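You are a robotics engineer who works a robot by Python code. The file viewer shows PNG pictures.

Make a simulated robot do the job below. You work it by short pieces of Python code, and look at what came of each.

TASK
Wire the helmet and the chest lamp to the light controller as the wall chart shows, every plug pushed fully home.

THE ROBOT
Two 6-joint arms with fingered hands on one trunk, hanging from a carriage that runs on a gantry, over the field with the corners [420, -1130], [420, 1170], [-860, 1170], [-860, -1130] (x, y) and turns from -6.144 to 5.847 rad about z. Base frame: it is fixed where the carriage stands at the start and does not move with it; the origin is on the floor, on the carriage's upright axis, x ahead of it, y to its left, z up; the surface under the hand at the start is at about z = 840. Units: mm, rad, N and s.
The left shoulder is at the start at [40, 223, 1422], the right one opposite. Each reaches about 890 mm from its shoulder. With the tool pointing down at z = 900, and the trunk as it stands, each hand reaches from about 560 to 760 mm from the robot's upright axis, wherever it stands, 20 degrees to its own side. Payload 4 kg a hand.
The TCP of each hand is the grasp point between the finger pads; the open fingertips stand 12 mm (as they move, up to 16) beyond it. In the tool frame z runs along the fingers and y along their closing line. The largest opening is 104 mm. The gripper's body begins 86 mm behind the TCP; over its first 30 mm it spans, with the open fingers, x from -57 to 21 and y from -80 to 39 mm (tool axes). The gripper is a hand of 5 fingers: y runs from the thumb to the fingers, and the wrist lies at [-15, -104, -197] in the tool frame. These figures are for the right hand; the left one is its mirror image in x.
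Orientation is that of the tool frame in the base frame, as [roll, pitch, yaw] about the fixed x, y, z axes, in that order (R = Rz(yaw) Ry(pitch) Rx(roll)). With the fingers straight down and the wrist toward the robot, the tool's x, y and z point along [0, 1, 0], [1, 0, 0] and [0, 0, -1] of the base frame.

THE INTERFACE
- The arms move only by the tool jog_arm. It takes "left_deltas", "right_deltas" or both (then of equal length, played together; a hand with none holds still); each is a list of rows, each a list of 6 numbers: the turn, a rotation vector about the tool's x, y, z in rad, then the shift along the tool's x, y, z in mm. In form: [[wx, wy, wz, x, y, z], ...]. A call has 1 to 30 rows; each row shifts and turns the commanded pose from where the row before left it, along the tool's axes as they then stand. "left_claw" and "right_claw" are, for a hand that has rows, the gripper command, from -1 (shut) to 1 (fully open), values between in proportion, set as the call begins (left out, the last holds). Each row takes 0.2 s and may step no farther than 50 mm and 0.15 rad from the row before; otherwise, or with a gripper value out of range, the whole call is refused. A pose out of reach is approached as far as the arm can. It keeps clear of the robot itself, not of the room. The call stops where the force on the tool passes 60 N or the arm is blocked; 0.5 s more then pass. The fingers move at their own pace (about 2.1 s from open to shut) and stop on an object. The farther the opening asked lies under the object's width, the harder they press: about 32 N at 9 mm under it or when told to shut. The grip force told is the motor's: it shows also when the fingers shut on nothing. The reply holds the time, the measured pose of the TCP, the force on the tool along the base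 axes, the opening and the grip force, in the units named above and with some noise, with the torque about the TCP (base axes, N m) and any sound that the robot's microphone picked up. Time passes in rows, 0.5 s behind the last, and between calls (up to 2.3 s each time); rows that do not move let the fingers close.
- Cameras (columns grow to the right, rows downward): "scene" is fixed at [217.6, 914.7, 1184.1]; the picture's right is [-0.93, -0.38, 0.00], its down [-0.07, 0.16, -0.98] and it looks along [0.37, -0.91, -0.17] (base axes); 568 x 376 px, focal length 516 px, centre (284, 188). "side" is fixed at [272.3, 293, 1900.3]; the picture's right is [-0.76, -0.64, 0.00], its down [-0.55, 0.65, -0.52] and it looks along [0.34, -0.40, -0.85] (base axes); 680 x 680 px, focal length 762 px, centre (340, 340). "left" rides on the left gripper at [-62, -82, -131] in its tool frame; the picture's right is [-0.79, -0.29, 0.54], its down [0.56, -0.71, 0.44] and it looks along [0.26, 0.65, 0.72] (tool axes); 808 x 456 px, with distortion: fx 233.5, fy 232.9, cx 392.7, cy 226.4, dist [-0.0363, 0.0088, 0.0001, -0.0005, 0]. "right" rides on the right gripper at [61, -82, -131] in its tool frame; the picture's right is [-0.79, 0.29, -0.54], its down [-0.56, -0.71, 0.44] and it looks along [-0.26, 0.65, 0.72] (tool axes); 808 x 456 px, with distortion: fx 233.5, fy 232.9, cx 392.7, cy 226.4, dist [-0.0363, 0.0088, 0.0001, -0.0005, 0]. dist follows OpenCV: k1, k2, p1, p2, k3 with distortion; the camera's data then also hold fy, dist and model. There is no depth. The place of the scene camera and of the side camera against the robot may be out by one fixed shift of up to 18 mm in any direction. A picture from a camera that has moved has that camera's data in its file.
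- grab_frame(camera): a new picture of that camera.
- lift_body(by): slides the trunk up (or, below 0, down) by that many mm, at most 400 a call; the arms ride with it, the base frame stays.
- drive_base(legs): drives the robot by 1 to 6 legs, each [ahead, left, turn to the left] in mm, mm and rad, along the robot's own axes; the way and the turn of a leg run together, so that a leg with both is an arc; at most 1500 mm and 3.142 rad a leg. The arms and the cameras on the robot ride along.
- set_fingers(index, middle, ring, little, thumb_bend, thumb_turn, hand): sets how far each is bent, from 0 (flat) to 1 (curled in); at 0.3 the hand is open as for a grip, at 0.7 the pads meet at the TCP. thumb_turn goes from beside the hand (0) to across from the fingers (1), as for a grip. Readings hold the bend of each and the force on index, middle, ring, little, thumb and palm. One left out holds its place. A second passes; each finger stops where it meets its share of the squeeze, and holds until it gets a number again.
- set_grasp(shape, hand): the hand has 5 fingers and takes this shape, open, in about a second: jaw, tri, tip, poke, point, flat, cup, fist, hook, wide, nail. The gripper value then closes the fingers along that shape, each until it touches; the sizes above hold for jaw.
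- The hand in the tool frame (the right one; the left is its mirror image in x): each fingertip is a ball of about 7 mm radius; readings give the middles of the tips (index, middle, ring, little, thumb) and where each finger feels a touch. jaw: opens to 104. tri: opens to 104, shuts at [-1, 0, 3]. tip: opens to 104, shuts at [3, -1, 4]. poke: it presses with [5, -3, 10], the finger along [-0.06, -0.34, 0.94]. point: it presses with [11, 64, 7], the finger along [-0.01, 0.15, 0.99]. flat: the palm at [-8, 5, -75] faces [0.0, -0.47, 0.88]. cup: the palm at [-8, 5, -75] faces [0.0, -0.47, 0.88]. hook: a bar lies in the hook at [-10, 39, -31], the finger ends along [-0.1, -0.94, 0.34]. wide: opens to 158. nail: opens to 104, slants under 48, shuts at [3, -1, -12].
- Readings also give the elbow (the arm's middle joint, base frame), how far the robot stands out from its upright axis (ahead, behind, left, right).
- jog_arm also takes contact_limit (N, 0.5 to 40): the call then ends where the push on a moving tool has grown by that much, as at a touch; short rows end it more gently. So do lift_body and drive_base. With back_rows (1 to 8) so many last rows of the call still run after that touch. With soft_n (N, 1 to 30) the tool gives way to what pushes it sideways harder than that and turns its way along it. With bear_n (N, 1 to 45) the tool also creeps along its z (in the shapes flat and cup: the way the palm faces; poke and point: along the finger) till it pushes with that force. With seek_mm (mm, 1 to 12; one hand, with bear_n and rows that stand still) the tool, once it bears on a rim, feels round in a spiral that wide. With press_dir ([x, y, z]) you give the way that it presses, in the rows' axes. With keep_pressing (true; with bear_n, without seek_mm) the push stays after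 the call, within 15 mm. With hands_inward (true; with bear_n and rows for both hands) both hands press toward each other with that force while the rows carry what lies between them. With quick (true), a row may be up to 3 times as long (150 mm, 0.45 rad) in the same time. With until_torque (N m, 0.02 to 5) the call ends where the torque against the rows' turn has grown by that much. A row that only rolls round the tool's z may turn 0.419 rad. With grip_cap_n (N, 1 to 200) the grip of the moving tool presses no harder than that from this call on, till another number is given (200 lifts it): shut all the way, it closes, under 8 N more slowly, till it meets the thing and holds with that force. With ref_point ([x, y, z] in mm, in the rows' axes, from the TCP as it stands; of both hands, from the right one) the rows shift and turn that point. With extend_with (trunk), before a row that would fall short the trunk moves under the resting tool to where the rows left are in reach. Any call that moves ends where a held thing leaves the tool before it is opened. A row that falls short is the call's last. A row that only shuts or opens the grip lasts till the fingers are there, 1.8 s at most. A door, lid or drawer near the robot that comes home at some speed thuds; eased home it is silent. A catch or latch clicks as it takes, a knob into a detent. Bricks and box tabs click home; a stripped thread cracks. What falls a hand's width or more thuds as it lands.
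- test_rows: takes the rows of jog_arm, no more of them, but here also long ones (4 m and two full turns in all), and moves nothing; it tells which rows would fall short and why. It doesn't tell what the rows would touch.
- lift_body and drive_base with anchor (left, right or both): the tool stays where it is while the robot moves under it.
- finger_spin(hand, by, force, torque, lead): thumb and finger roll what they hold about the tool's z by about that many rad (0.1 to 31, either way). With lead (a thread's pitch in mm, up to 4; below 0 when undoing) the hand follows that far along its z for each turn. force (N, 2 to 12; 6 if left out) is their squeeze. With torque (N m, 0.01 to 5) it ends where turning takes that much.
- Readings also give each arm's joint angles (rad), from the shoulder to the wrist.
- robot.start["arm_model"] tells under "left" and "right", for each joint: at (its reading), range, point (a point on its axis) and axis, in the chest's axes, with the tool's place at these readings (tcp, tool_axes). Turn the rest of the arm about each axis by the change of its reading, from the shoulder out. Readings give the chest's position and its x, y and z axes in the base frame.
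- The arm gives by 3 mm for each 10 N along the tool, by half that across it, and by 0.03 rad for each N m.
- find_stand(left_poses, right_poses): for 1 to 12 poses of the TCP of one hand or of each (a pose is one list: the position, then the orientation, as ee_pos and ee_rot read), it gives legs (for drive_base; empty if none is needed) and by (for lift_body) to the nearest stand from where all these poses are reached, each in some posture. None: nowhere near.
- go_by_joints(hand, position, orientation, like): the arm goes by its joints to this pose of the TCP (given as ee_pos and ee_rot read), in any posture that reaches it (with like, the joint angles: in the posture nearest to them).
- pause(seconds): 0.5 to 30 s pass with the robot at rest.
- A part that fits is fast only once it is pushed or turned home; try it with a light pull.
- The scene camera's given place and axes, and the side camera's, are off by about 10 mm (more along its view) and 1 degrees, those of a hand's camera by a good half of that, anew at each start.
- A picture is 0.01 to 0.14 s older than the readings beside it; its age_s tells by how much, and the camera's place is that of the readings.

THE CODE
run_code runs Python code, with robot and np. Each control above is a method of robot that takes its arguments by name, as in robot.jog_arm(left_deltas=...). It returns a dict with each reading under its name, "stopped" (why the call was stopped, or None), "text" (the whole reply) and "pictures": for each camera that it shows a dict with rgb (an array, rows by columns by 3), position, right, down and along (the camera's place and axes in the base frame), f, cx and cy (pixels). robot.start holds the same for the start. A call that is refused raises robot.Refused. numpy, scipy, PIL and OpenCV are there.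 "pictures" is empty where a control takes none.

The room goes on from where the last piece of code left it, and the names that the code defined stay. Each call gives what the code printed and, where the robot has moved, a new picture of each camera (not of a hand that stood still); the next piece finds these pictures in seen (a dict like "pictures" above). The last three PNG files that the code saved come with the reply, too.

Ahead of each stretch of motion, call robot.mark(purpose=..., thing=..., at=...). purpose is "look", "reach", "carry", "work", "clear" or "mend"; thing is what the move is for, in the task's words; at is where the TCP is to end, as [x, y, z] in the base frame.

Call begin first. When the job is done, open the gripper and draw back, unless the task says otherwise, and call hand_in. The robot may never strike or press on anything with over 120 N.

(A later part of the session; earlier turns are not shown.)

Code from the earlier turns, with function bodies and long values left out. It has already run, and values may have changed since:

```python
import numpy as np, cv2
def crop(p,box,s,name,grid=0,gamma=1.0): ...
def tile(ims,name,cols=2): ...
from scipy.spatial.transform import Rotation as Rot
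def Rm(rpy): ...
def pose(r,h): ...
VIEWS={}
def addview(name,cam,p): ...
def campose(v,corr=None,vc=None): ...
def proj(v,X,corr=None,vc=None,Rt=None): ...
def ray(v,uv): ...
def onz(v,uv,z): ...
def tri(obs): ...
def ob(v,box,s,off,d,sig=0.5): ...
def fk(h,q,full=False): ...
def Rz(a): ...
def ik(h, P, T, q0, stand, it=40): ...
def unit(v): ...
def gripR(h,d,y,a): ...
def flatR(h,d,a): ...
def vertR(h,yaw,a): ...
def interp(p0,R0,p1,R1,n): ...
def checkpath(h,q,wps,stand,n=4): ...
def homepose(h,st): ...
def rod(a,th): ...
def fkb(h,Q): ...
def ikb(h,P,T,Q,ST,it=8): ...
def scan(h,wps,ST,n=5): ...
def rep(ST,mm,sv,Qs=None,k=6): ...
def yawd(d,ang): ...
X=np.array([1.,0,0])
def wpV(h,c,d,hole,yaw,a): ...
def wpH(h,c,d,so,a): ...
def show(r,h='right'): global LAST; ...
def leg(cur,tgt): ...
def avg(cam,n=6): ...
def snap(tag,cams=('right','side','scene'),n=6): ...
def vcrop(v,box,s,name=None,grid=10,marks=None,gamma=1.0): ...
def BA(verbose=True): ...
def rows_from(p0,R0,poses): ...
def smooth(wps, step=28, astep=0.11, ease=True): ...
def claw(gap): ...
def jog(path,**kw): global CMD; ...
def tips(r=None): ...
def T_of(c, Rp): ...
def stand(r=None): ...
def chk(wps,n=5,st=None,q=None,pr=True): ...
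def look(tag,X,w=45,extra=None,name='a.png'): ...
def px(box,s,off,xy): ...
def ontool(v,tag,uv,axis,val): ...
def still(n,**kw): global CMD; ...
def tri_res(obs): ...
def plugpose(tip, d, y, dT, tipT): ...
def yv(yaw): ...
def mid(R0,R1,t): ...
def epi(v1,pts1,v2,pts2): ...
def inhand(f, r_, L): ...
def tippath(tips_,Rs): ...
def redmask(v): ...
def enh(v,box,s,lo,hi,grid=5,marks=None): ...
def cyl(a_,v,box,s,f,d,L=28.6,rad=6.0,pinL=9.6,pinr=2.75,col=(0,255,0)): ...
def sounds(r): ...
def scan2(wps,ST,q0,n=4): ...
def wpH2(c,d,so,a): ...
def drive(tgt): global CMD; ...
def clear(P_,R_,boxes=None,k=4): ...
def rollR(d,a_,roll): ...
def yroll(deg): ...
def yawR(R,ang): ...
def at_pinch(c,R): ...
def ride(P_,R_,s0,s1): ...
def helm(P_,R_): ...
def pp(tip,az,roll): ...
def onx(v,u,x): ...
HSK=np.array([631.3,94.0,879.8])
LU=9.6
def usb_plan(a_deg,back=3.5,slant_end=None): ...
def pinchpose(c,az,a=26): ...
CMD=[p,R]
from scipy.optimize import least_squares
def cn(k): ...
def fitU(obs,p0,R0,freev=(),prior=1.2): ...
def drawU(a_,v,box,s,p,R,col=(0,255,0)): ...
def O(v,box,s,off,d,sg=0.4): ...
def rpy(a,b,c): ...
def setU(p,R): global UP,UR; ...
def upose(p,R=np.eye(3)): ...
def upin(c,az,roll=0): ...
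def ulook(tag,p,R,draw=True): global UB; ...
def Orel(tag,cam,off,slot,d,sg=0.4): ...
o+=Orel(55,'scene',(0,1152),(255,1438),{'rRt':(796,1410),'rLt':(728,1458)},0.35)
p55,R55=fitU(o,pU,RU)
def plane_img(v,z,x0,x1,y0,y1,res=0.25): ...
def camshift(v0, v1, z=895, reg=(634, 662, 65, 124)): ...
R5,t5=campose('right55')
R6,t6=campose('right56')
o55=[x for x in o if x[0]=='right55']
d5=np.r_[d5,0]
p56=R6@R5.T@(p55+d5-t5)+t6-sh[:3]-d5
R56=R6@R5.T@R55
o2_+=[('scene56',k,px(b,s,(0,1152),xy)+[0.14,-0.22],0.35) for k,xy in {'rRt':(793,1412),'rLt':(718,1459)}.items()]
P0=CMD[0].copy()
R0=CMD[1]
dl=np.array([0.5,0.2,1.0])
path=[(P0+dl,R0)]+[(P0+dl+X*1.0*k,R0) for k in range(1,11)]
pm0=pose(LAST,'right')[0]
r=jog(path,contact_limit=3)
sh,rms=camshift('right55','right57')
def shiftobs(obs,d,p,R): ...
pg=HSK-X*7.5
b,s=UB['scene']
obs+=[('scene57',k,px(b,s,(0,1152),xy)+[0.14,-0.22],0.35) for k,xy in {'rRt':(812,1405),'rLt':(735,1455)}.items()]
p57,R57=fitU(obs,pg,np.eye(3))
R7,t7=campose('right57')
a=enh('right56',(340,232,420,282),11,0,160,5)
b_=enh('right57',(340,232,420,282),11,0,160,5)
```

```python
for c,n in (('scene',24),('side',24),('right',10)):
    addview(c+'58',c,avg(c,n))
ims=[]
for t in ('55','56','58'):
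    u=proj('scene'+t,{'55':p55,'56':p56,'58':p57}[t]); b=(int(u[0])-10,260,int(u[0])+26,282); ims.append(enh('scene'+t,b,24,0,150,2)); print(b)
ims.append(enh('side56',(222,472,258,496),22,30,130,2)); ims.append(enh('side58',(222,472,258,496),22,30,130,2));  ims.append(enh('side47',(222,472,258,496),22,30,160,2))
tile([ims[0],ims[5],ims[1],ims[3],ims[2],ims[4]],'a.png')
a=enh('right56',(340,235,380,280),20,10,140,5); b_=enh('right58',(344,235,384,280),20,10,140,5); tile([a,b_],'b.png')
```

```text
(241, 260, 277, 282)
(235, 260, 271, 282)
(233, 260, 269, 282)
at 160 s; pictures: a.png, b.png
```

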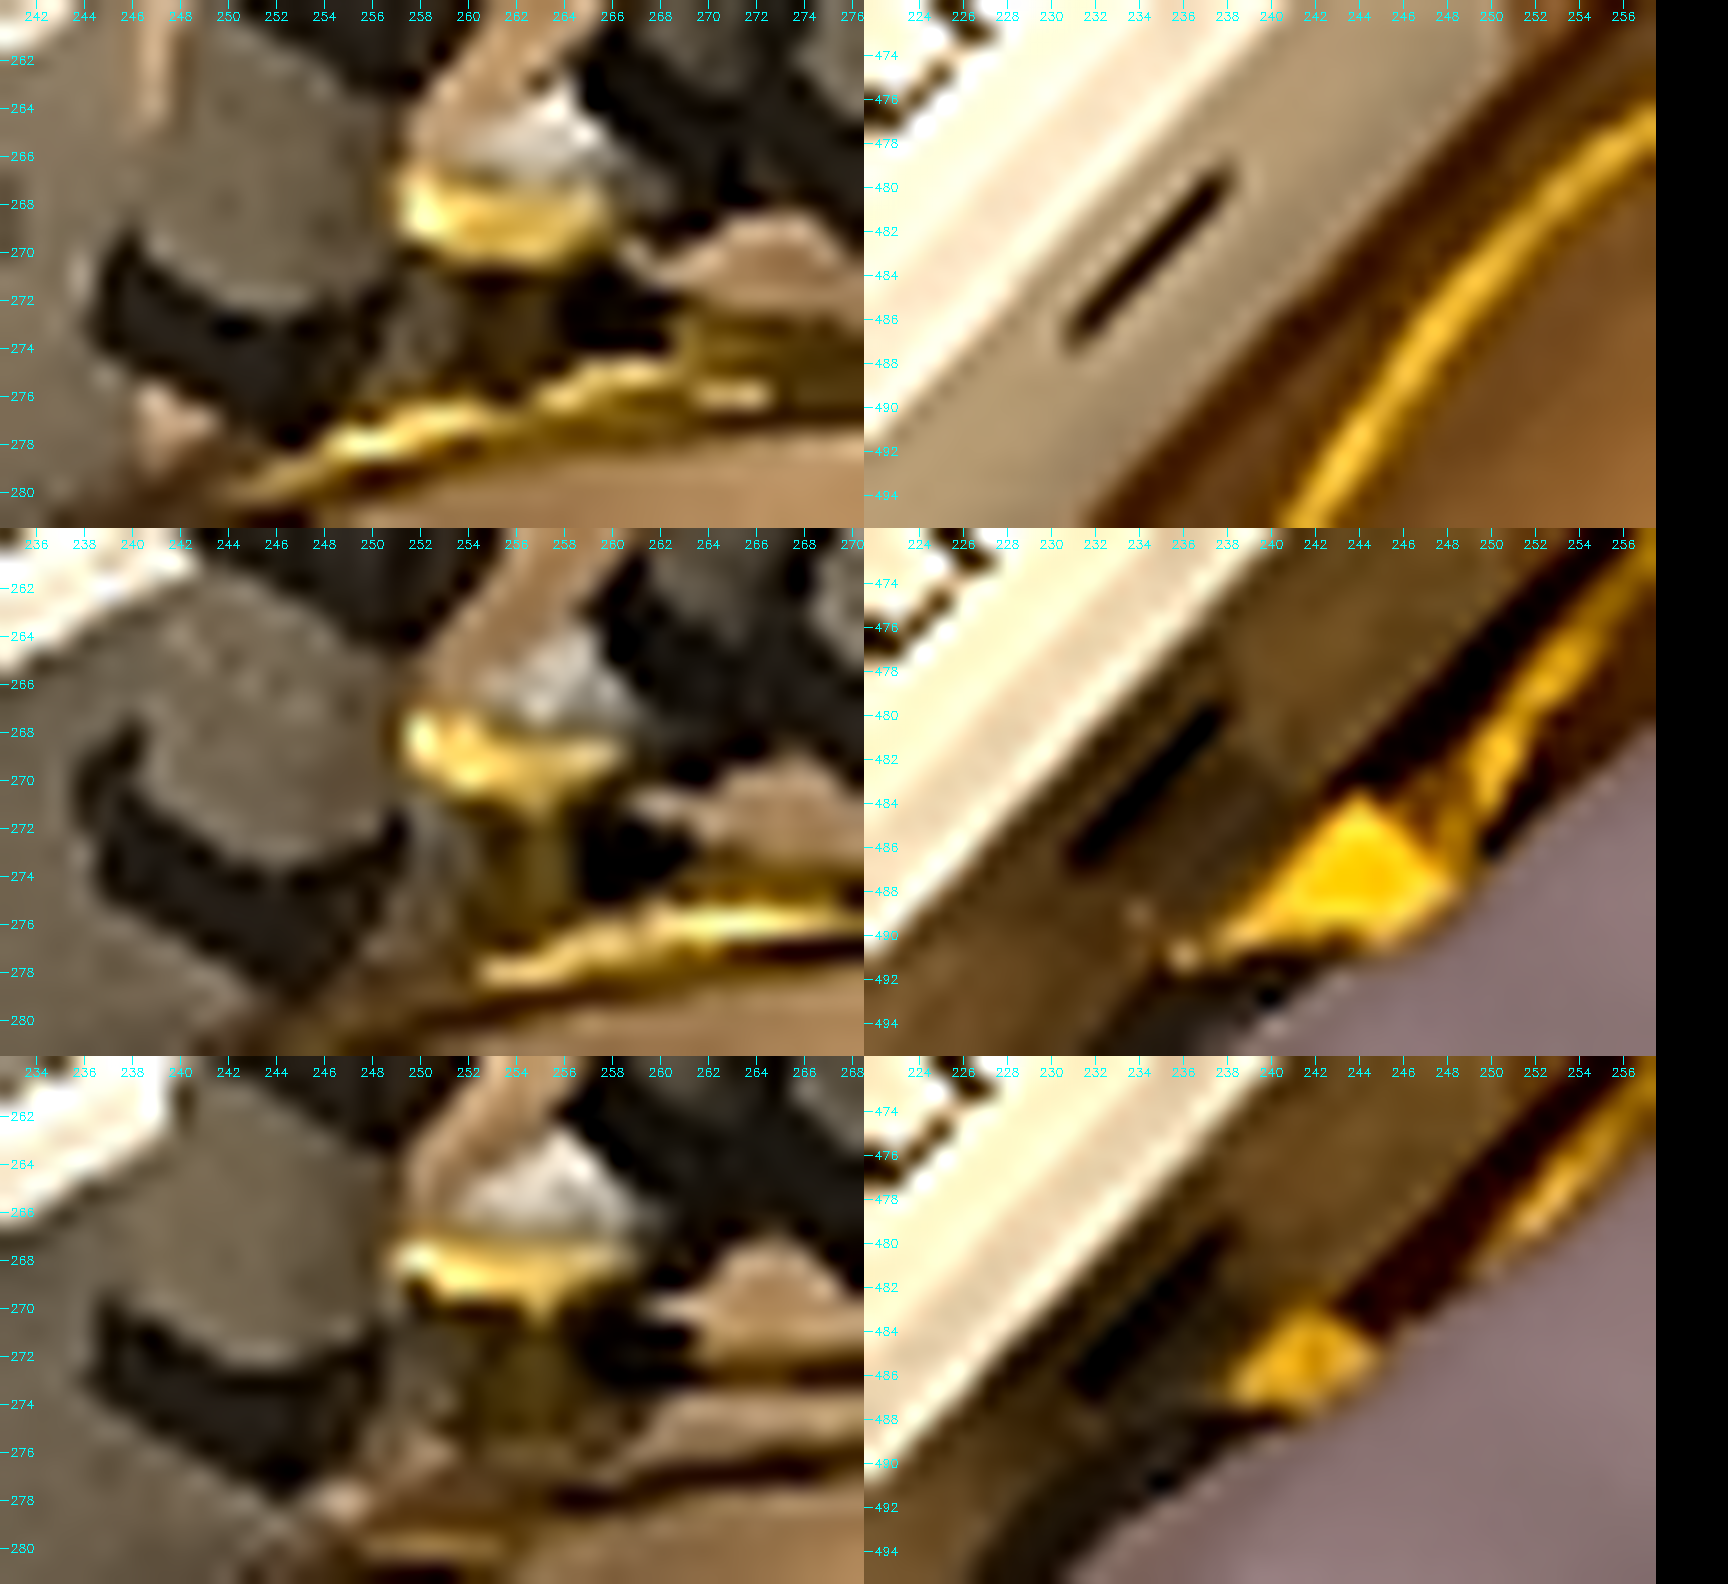

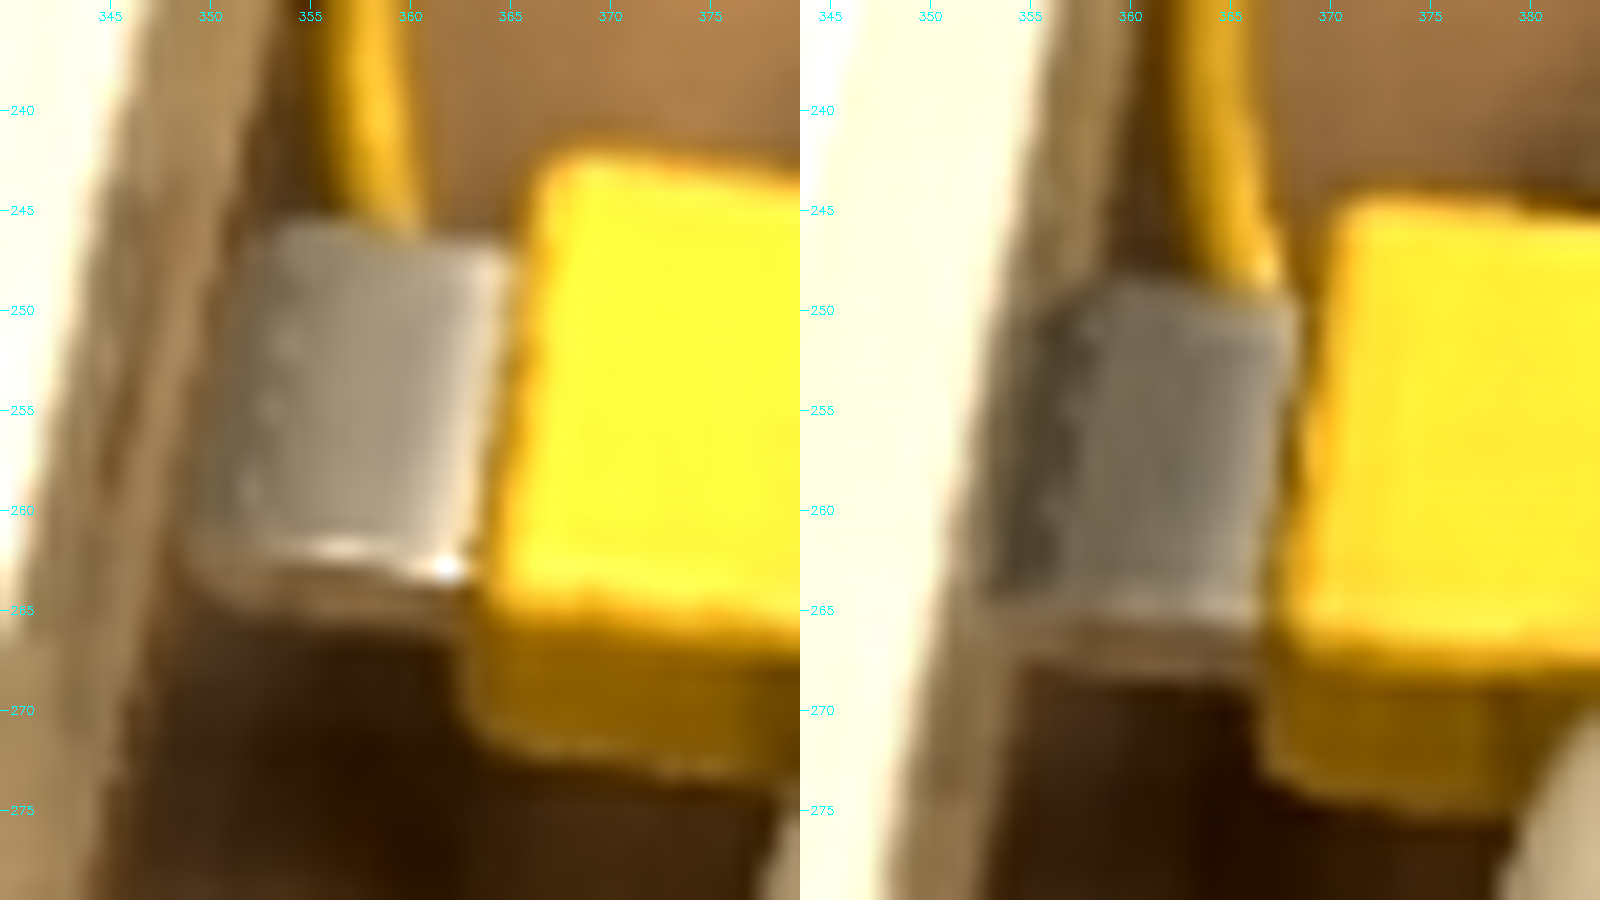

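```python
robot.mark(purpose='mend',thing='USB plug of the yellow lead, caught on the rim of the helmet socket',at=(CMD[0]+[-4.5,-1.4,0]).tolist())
P0=CMD[0].copy(); R0=CMD[1]
r=jog([(P0+np.array(d),R0) for d in ([-1.5,0,0],[-3.3,-0.6,0],[-4.5,-1.4,0])])
snap(59,n=16)
sh,rms=camshift('right55','right59'); print(sh,rms)
R9,t9=campose('right59'); ph=(R9@R5.T@(p55+d5-t5)+t9-sh[:3]-d5); print('hand (true), as plug of 55:',ph-HSK)
u=proj('scene59',ph); b=(int(u[0])-10,260,int(u[0])+26,282); print(b)
tile([enh('scene59',b,24,0,150,2),enh('side59',(222,472,258,496),24,30,130,2),enh('right59',(338,232,420,282),10.5,10,200,5),enh('right59',(340,235,380,280),20,10,140,5)],'a.png')
```

```text
stopped: None t 161.1
  right_ee_pos [604.3, 92.7, 869.9]
  right_ee_rot [-3.039, -0.413, -0.273]
  right_wrist_force [-0.2, 0.4, 0.5]
  right_wrist_torque [-0.02, -0.03, -0.02]
  right_finger_gap 10.2
  right_finger_force 3.5
  right_shape nail
  right_bend [0.74, 0.99, 1.0, 1.0, 0.5, 1.0]
  right_finger forces [4.1, 0.0, 0.1, 0.0, 4.2, 0.0]
  right_fingertips [[7.2, 9.7, -11.2], [-10.0, -3.6, -55.8], [-27.2, -5.9, -62.5], [-42.4, -8.0, -67.6], [-0.6, -15.9, -12.1]]
  right_touch [[4.3, 5.9, -11.6], None, None, None, [2.3, -11.0, -12.4]]
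  right_joint angles [0.094, 0.031, 0.0, 1.354, -0.642, -1.487, 2.367]
  right_elbow [227.5, 142.8, 1081.9]
  right joints allow a turn about the tool's z of [0.698, -1.92]
  robot x, y, heading [51.8, 333.4, 0.34]
  chest position [51.5, 330.6, 1421.9]
  err vs goal [-0.1 -0.5 -1.2] [-1.84  3.63 -1.21] mrad
[0.75 0.63 0.63 0.11] 0.08842798141768798
hand (true), as plug of 55: [-10.14  -1.22   0.25]
(235, 260, 271, 282)
at 161 s; pictures: scene, right, side, a.png
```

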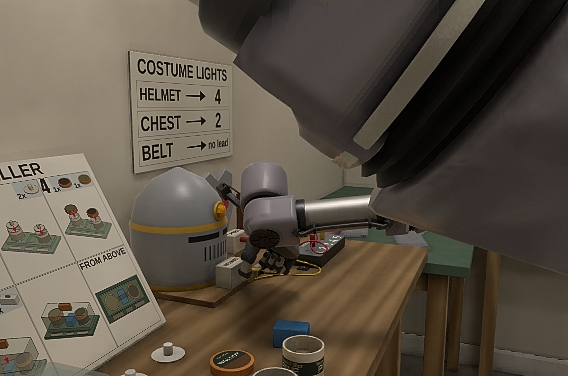

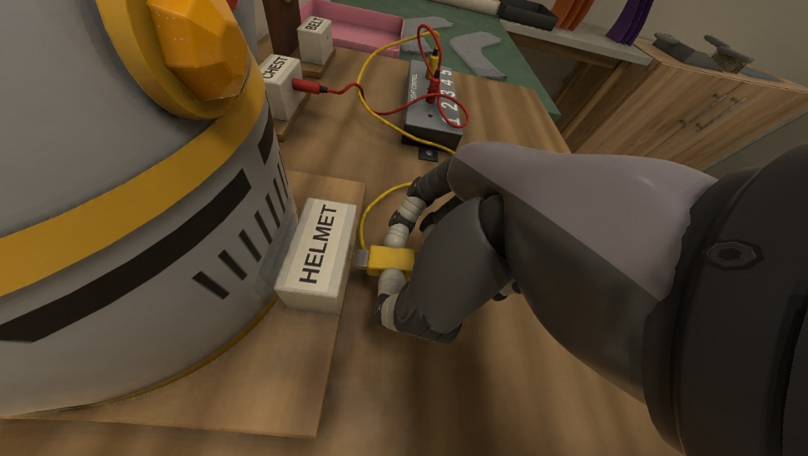

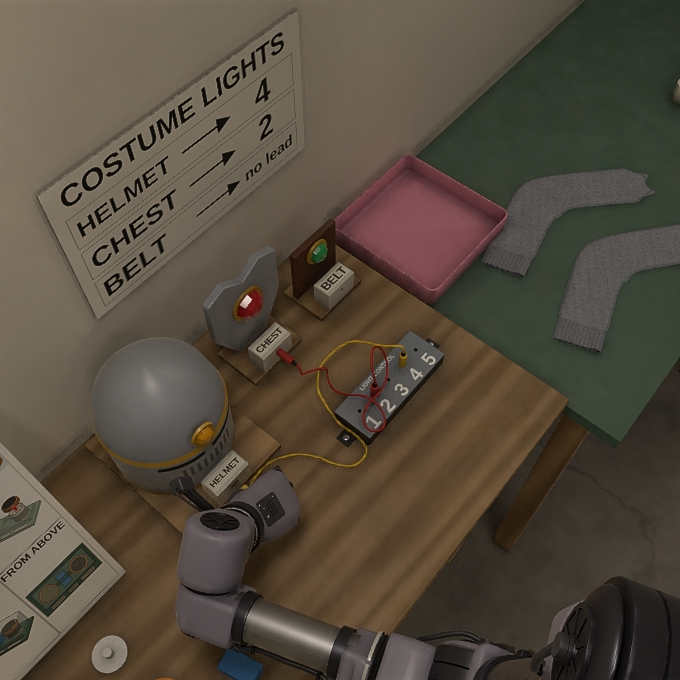

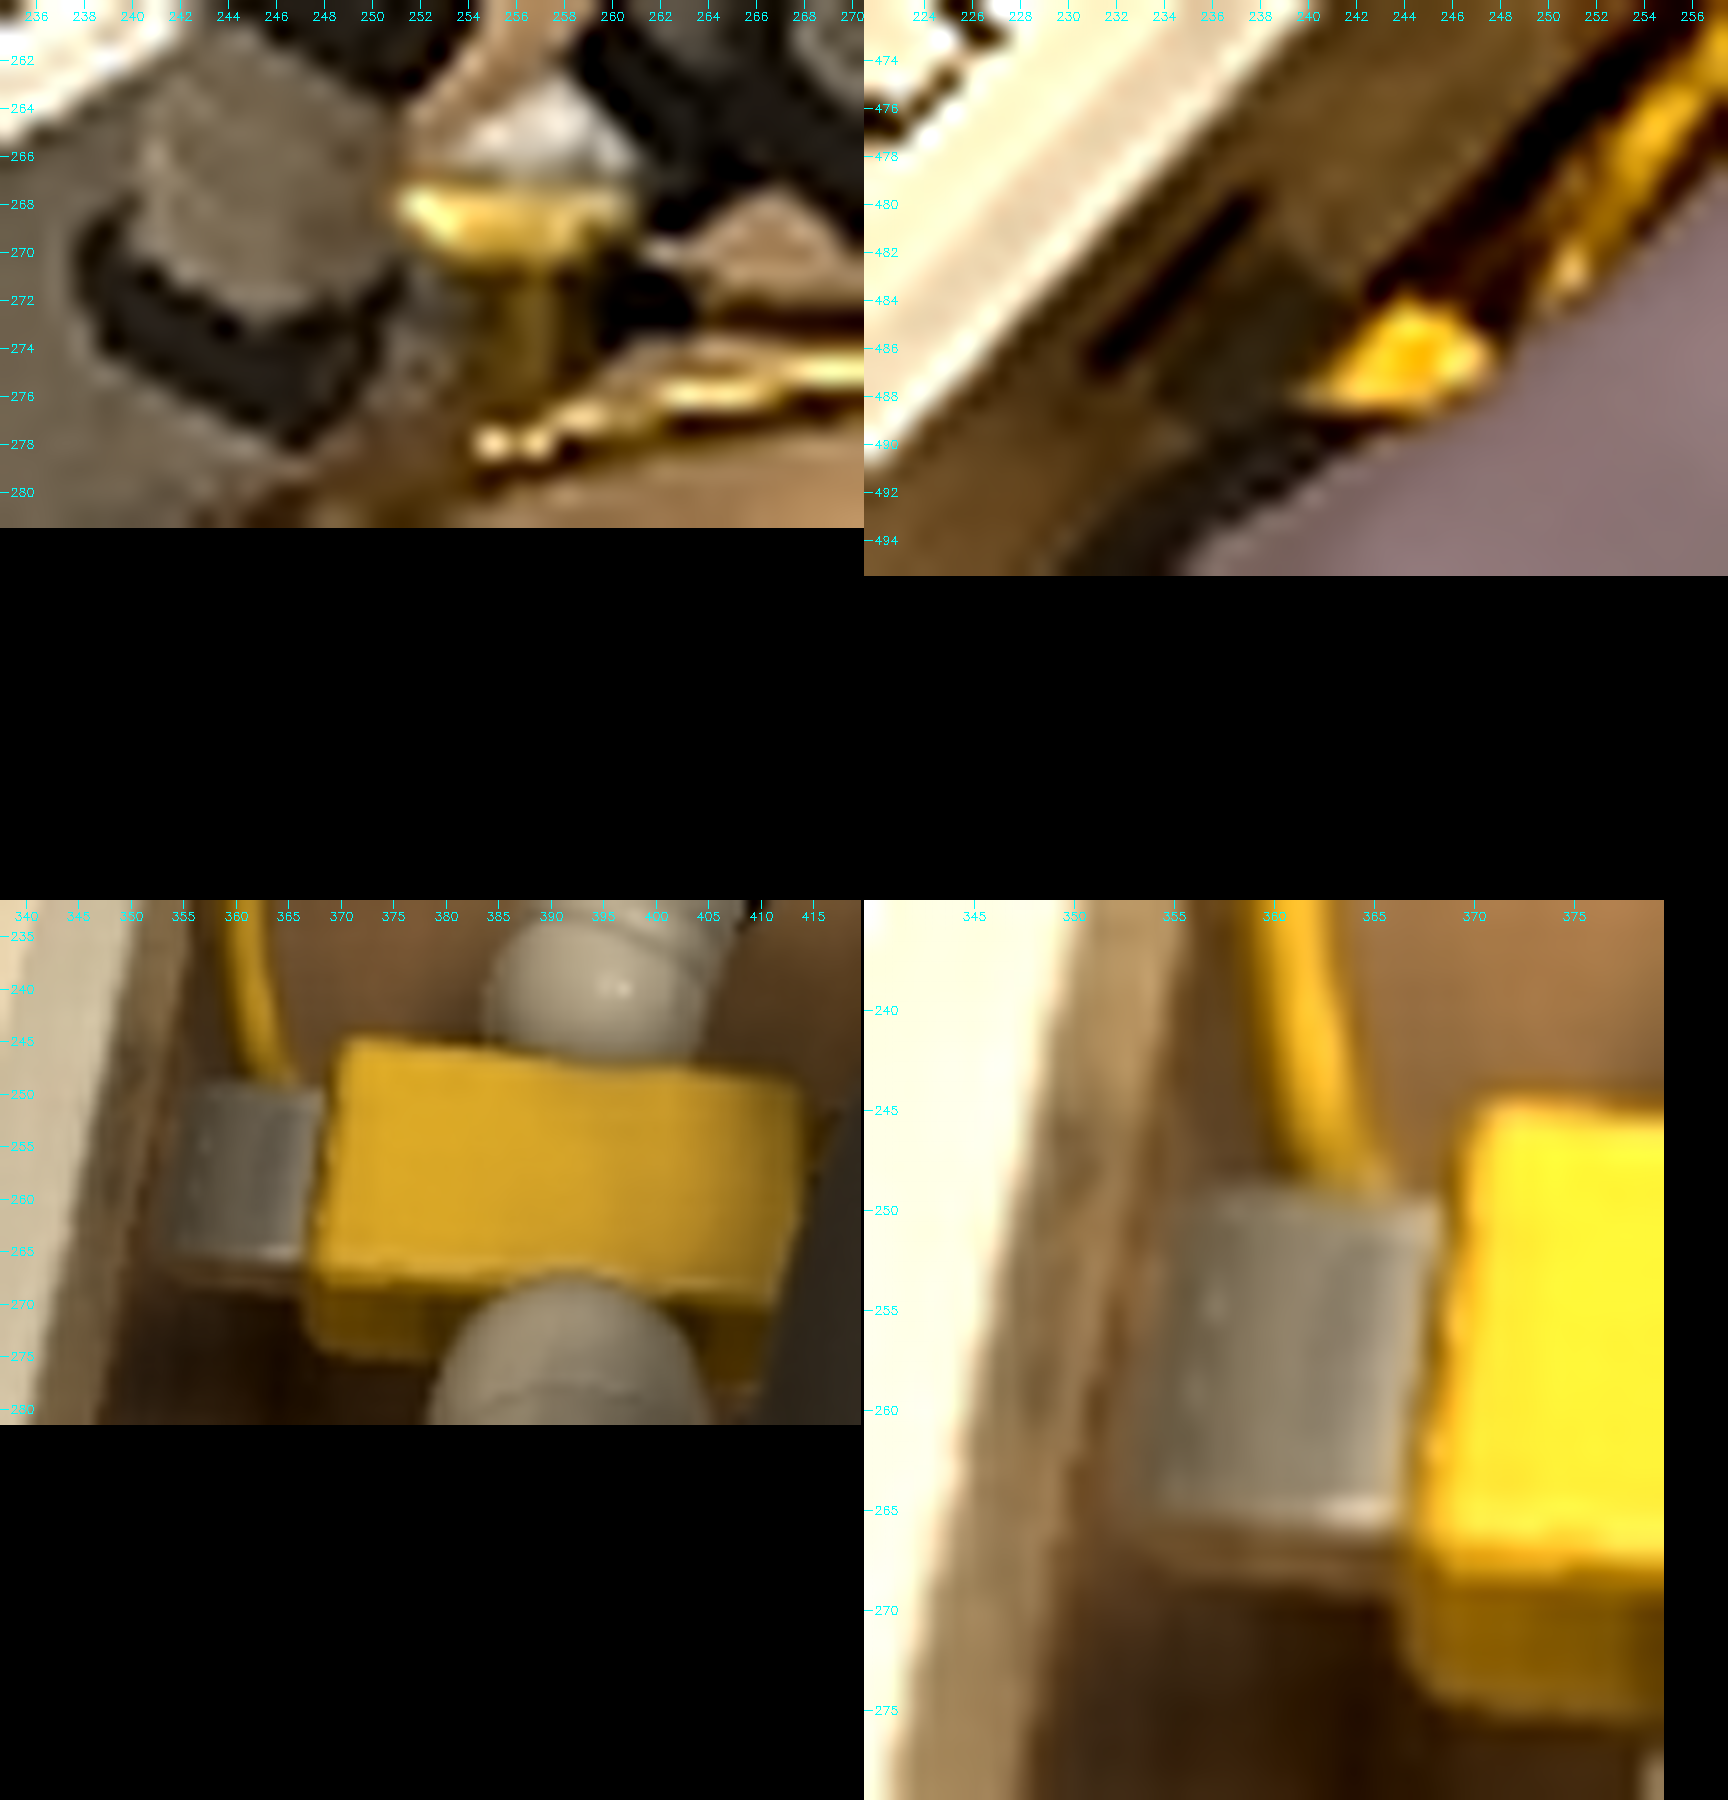

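```python
from scipy.ndimage import map_coordinates,gaussian_filter
def chan(v,kind):
    A=VIEWS[v]['rgb'].astype(float)
    return {'Y':A[...,0]-A[...,2],'L':A.mean(2),'B':A[...,2],'R':(A[...,0]+A[...,1])/2}[kind]
# edges: (corner a, corner b, t0, t1, channel, inside reference)
EDG={'right':[('fRt','rRt',0.07,0.27,'R'),('fRt','rRt',0.80,0.92,'R'),('fRt','fLt',0.3,0.85,'Y'),('fLt','rLt',0.07,0.33,'R'),('fLt','rLt',0.80,0.9,'R'),('fLb','rLb',0.1,0.28,'R'),('fLt','fLb',0.35,0.8,'R'),('rRt','rLt',0.15,0.42,'Y'),('sRt','bRt',0.35,0.55,'B'),('sRt','bRt',0.8,0.9,'B'),('sLb','bLb',0.35,0.85,'B'),('sLt','bLt',0.35,0.7,'B')]}
def edgepts(v,p,R,edges,w=2.2):
    out=[]
    for ei,(a,b,t0,t1,ch) in enumerate(edges):
        I=gaussian_filter(chan(v,ch),0.5); A_=proj(v,p+R@cn(a)); B_=proj(v,p+R@cn(b)); L=np.linalg.norm(B_-A_); d=(B_-A_)/L; n=np.array([-d[1],d[0]])
        ss=np.arange(-w-1,w+1.01,0.1); ts=np.linspace(t0,t1,max(3,int((t1-t0)*L*1.5)))
        prof=np.mean([map_coordinates(I,((A_+d*L*t)[None]+ss[:,None]*n-0.5)[:,::-1].T,order=3) for t in ts],0)
        g=np.abs(np.gradient(prof)); g[np.abs(ss)>w]=0; i=np.argmax(g); m=(np.abs(ss-ss[i])<0.8); s0=(g[m]*ss[m]).sum()/g[m].sum()
        tm=(t0+t1)/2; out.append((v,cn(a)*(1-tm)+cn(b)*tm,A_+d*L*tm+n*s0,n,round(s0,2),round(g[i]*10,1),a+'-'+b))
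    return out
def camfix(v,dv,p): return p+dv
# plug pose as the hand camera sees it
pa=R6@R5.T@(p55+d5-t5)+t6; Ra=R6@R5.T@R55
ea=edgepts('right56',pa,Ra,EDG['right'])
pb=ph+sh[:3]+d5+np.array([-2.2,0.7,-1.3]); Rb=rpy(0,2,1.5)@R9@R5.T@R55
eb=edgepts('right59',pb,Rb,EDG['right'])
for x,y in zip(ea,eb): print(x[6],x[4],x[5],'|',y[4],y[5])
def fitdiff(prior=None):
    def res(x):
        p=pb+x[:3]; R=Rot.from_rotvec(x[3:6]).as_matrix()@Rb
        o=[((proj('right59',p+R@e[1])-e[2])@e[3]+a_[4])/0.15 for e,a_ in zip(eb,ea)]
        return np.r_[o,x[2]/1.0,x[3]/0.04]
    s=least_squares(res,np.zeros(6)); x=s.x; C=np.linalg.inv(s.jac.T@s.jac)
    R=Rot.from_rotvec(x[3:6]).as_matrix()@Rb; p=pb+x[:3]-sh[:3]-d5
    print(p-HSK,p+R@X*LU-HSK,np.degrees(Rot.from_matrix(R).as_euler('xyz')),'sd',np.sqrt(np.diag(C))[:3],np.degrees(np.sqrt(np.diag(C))[3:]),s.fun.round(1))
    return p,R
p59,R59=fitdiff()
a=drawU(enh('right59',(338,232,420,282),10.5,10,200,5),'right59',np.array((338,232)),10.5,p59+sh[:3]+d5,R59)
a2=drawU(enh('right56',(338,232,420,282),10.5,10,200,5),'right56',np.array((338,232)),10.5,pa,Ra)
ims=[a2,a]
ds=np.array([0.3,0.5,-0.25])
for v,bx_,s_,lo,hi in [('side',(222,472,258,496),24,30,130),('scene',(235,260,271,282),24,0,150)]:
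    ims+=[drawU(enh(v+'56',bx_,s_,lo,hi,2),v+'56',np.array(bx_[:2]),s_,p56+ds,R56),drawU(enh(v+'59',bx_,s_,lo,hi,2),v+'59',np.array(bx_[:2]),s_,p59+ds,R59)]
tile(ims,'a.png')
```

```text
fRt-rRt 0.6 34.6 | 0.71 44.6
fRt-rRt 0.7 35.3 | 0.61 27.1
fRt-fLt 0.1 33.1 | -0.2 32.3
fLt-rLt 0.49 26.8 | -0.08 30.4
fLt-rLt -0.21 25.8 | -1.37 19.0
fLb-rLb 0.39 21.7 | 0.8 18.0
fLt-fLb 0.6 15.5 | 0.21 17.4
rRt-rLt -0.1 20.1 | 0.09 13.0
sRt-bRt 0.7 17.3 | 1.0 21.7
sRt-bRt 0.9 31.0 | 1.1 22.1
sLb-bLb -0.28 14.9 | -1.96 17.7
sLt-bLt 0.02 33.5 | 0.32 19.4
[-12.64  -1.52  -2.93] [-3.06 -1.34 -3.57] [1.51 3.79 1.11] sd [0.12 0.28 0.54] [0.5  1.45 0.78] [-0.4 -0.5  0.2 -0.8  2.1 -4.1 -0.3  0.1 -0.9 -0.5  9.7 -4.7 -1.9  0.8]
at 161 s; pictures: a.png
```

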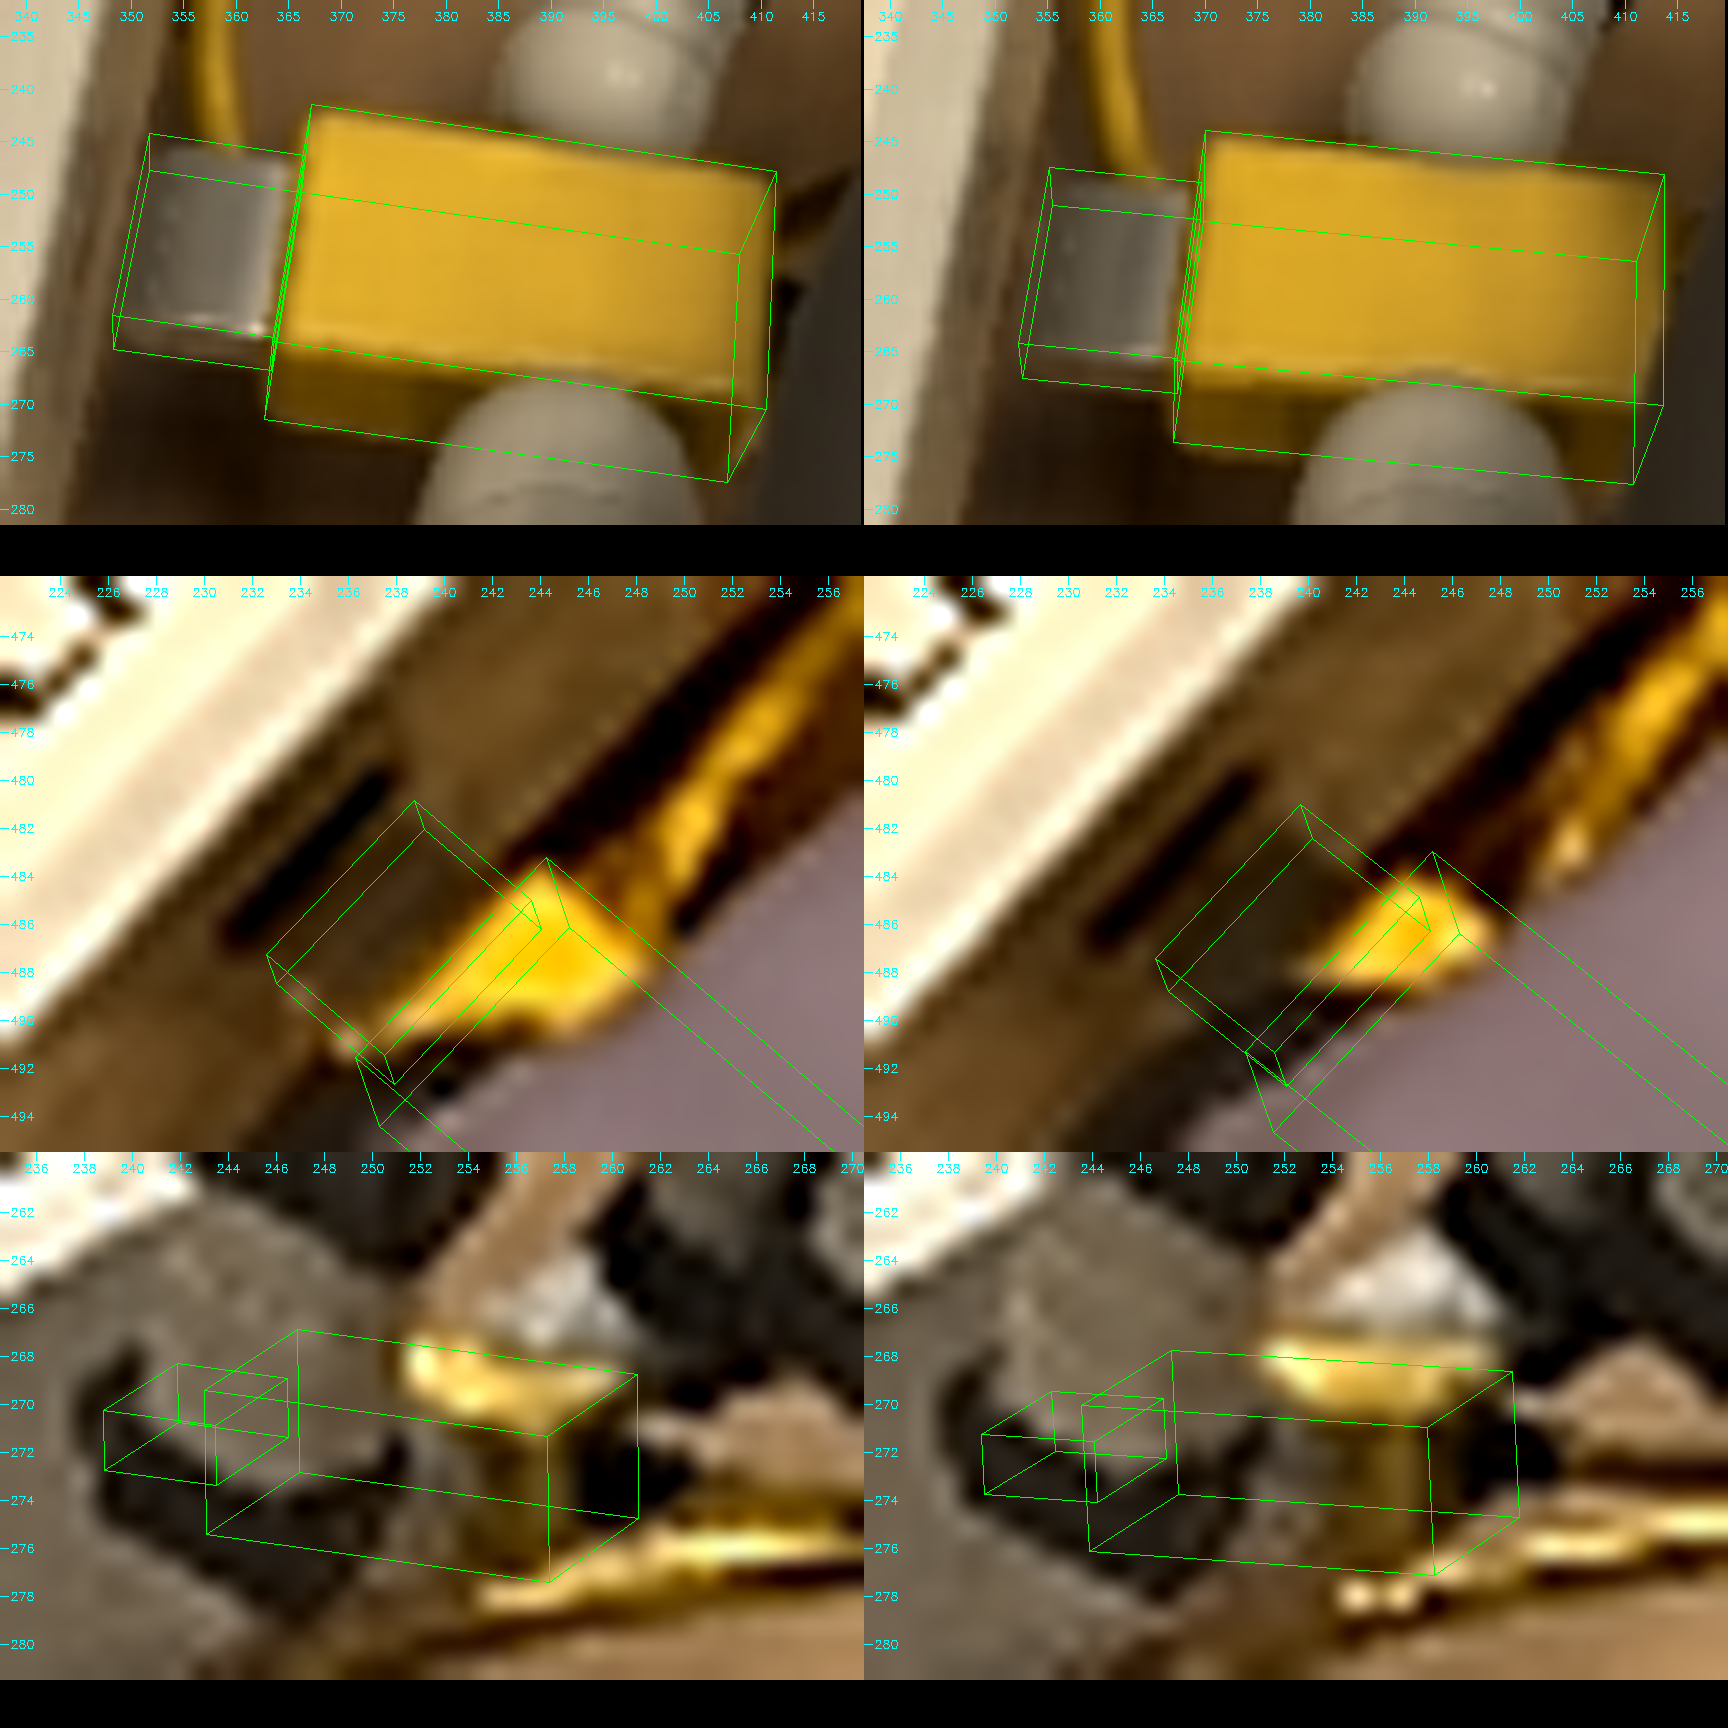

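```python
EDG['right']=[('fRt','rRt',0.07,0.27,'R'),('fRt','rRt',0.80,0.92,'R'),('fRt','fLt',0.3,0.85,'Y'),('fLt','rLt',0.07,0.25,'R'),('fLt','rLt',0.82,0.9,'R'),('fLb','rLb',0.1,0.25,'R'),('fLt','fLb',0.35,0.8,'R'),('rRt','rLt',0.15,0.35,'Y'),('sRt','bRt',0.35,0.55,'B'),('sRt','bRt',0.8,0.9,'B'),('sLt','bLt',0.35,0.7,'B')]
EDG['side']=[('fRt','fLt',0.15,0.45,'R'),('fRt','rRt',0.07,0.17,'R')]
EDG['scene']=[('fRt','rRt',0.38,0.55,'R'),('fRt','rRt',0.55,0.9,'B'),('fLt','rLt',0.75,0.95,'R'),('rLt','rLb',0.3,0.7,'Y')]
SIG={'right':0.2,'side':0.2,'scene':0.25}
def truepose(tag):
    v='right'+tag; s_=camshift('right55',v)[0] if tag!='55' else np.zeros(4); Rc,tc=campose(v)
    return Rc@R5.T@(p55+d5-t5)+tc-s_[:3]-d5, Rc@R5.T@R55, s_[:3]+d5
def meas(tag,p,R,dv):
    return {c:edgepts(c+tag,p+(dv if c=='right' else ds),R,EDG[c],w=1.6) for c in EDG}
base=[meas(t,*truepose(t)) for t in ('55','56')]
for c in EDG: print(c,[(x[4],y[4]) for x,y in zip(base[0][c],base[1][c])])
BIAS={c:[(x[4]+y[4])/2 for x,y in zip(base[0][c],base[1][c])] for c in EDG}
def jfit(tag,dp=(-2.2,0.8,-1.0),dr=(0,2.3,1.6)):
    ph,Rh,dv=truepose(tag); p=ph+np.array(dp); R=rpy(*dr)@Rh
    for it in range(2):
        M=meas(tag,p,R,dv)
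        def res(x):
            R_=Rot.from_rotvec(x[3:6]).as_matrix()@R
            return np.r_[[((proj(e[0],p+x[:3]+(dv if c=='right' else ds)+R_@e[1])-e[2])@e[3]+b_)/SIG[c] for c in EDG for e,b_ in zip(M[c],BIAS[c])],x[3]/0.05]
        s=least_squares(res,np.zeros(6),loss='soft_l1'); x=s.x; p=p+x[:3]; R=Rot.from_rotvec(x[3:6]).as_matrix()@R
    C=np.linalg.inv(s.jac.T@s.jac)
    print(tag,'hand',ph-HSK,'front',p-HSK,'tip',p+R@X*LU-HSK,'rpy',np.degrees(Rot.from_matrix(R).as_euler('xyz')),'\n   sd',np.sqrt(np.diag(C))[:3],np.degrees(np.sqrt(np.diag(C))[3:]),s.fun.round(1))
    return p,R
for t in ('55','56'): jfit(t,(0,0,0),(0,0,0))
for t in ('57','58','59'): p59,R59=jfit(t)
```

```text
right [(np.float64(0.69), np.float64(0.6)), (np.float64(0.7), np.float64(0.7)), (np.float64(0.1), np.float64(0.1)), (np.float64(0.69), np.float64(0.59)), (np.float64(-0.31), np.float64(-0.21)), (np.float64(0.39), np.float64(0.39)), (np.float64(0.71), np.float64(0.6)), (np.float64(0.1), np.float64(-0.19)), (np.float64(0.51), np.float64(0.7)), (np.float64(0.86), np.float64(0.86)), (np.float64(-0.07), np.float64(0.02))]
side [(np.float64(0.11), np.float64(0.01)), (np.float64(0.78), np.float64(0.57))]
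scene [(np.float64(0.19), np.float64(-0.09)), (np.float64(-1.1), np.float64(-1.02)), (np.float64(0.08), np.float64(-0.32)), (np.float64(-0.41), np.float64(-1.02))]
55 hand [-23.15  -0.04   1.57] front [-23.04   0.01   1.72] tip [-13.44   0.14   1.77] rpy [ 0.09 -0.32  0.74] 
   sd [0.11 0.27 0.52] [0.66 1.39 0.72] [-0.3  0.2  0.  -0.1  0.1 -0.   0.3 -0.1  0.3 -0.1  0.2 -0.1 -0.2 -0.3  0.3 -0.2 -1.3 -0. ]
56 hand [-12.1   -0.18  -1.11] front [-12.18  -0.2   -1.17] tip [-2.58 -0.26 -1.36] rpy [-0.25  1.16 -0.39] 
   sd [0.11 0.28 0.53] [0.66 1.52 0.8 ] [ 0.2 -0.1  0.1 -0.  -0.2  0.1 -0.1 -0.1 -0.3  0.1 -0.1 -0.   0.6  0.4 -0.4  0.7  1.2 -0. ]
57 hand [-6.57  0.13  0.6 ] front [-9.15  0.81 -0.63] tip [ 0.43  1.   -1.17] rpy [4.27 3.2  1.14] 
   sd [0.13 0.28 0.53] [0.72 1.49 0.81] [ 0.6 -0.7 -0.1  0.3  0.5  0.1 -0.3  0.6  0.2  0.  -4.  -0.2  0.3 -0.7  0.5 -0.5 -0.2  0.2]
58 hand [-6.57  0.13  0.6 ] front [-9.17  0.8  -0.66] tip [ 0.42  0.99 -1.21] rpy [4.28 3.3  1.13] 
   sd [0.14 0.28 0.53] [0.72 1.53 0.84] [ 0.6 -0.7 -0.1  0.3  0.5  0.1 -0.4  0.9  0.2 -0.1 -4.  -0.2  0.3 -0.7  0.5 -0.6 -0.2  0.2]
59 hand [-10.14  -1.22   0.25] front [-12.57  -0.66  -1.63] tip [-2.99 -0.41 -2.18] rpy [0.3  3.29 1.52] 
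   sd [0.17 0.36 0.65] [1.23 1.86 1.04] [ 0.5  0.1  0.1  3.5 -1.4 -1.3  0.3 -1.5 -0.2  0.6 -1.   0.7  0.8  0.4  1.1  0.1  1.9  0.1]
at 161 s; pictures: none, as the robot has not moved
```

```python
setU(p59+[0,0.4,0.1],rpy(0.5,3.0,1.3))
g=upose(HSK-X*(LU+2.2),rpy(0,-0.5,-0.5)); Seat=upose(HSK)
print(g[0]-CMD[0],clear(*Seat),helm(*Seat))
r=jog(smooth([CMD,g],1.5,0.025))
snap(60,n=16)
p60,R60=jfit('60')
ph,Rh,dv=truepose('60')
ims=[]
for v,bx_,s_,lo,hi in [('right',(338,232,420,282),10.5,10,200),('side',(222,472,258,496),24,30,130),('scene',(235,260,271,282),24,0,150)]:
    ims+=[enh(v+'60',bx_,s_,lo,hi,2 if v!='right' else 5),drawU(enh(v+'60',bx_,s_,lo,hi,0),v+'60',np.array(bx_[:2]),s_,p60+(dv if v=='right' else ds),R60)]
tile(ims,'a.png')
```

```text
[1.23 0.64 0.67] [(5.8, 'tI', 'hbox'), (16.3, 'iD', 'hbox'), (25.5, 'tM', 'hbox'), (27.4, 'mD', 'hbox')] (40.6, 'tI')
stopped: None t 162.4
  right_ee_pos [607.1, 93.3, 870.2]
  right_ee_rot [-3.029, -0.479, -0.307]
  right_wrist_force [0.5, 0.5, 0.4]
  right_wrist_torque [-0.01, 0.02, -0.01]
  right_finger_gap 10.2
  right_finger_force 3.8
  right_shape nail
  right_bend [0.74, 0.99, 1.0, 1.0, 0.5, 1.0]
  right_finger forces [4.2, 0.1, 0.1, 0.2, 4.1, 0.0]
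  right_fingertips [[7.2, 9.7, -11.2], [-10.0, -3.6, -55.8], [-27.2, -5.9, -62.5], [-42.4, -8.0, -67.6], [-0.6, -15.9, -12.1]]
  right_touch [[5.0, 6.8, -11.1], None, None, None, [1.8, -11.4, -12.1]]
  right_joint angles [0.08, 0.019, 0.0, 1.349, -0.686, -1.452, 2.443]
  right_elbow [223.0, 146.1, 1081.2]
  right joints allow a turn about the tool's z of [0.698, -5.236]
  robot x, y, heading [51.8, 333.4, 0.34]
  chest position [51.6, 330.7, 1421.9]
  err vs goal [ 1.47 -0.54 -1.57] [-3.69 -0.97  0.15] mrad
60 hand [-9.72 -0.92  1.83] front [-12.03  -0.45  -0.48] tip [-2.43 -0.61 -0.59] rpy [-0.06  0.61 -0.93] 
   sd [0.14 0.34 0.63] [1.39 1.85 1.05] [ 0.8  0.2  0.1  3.4 -2.5 -1.4  0.4 -1.1 -0.2  0.7 -1.2  0.2  0.7 -0.2  0.7  0.3  1.   0.1]
at 162 s; pictures: scene, right, side, a.png
```

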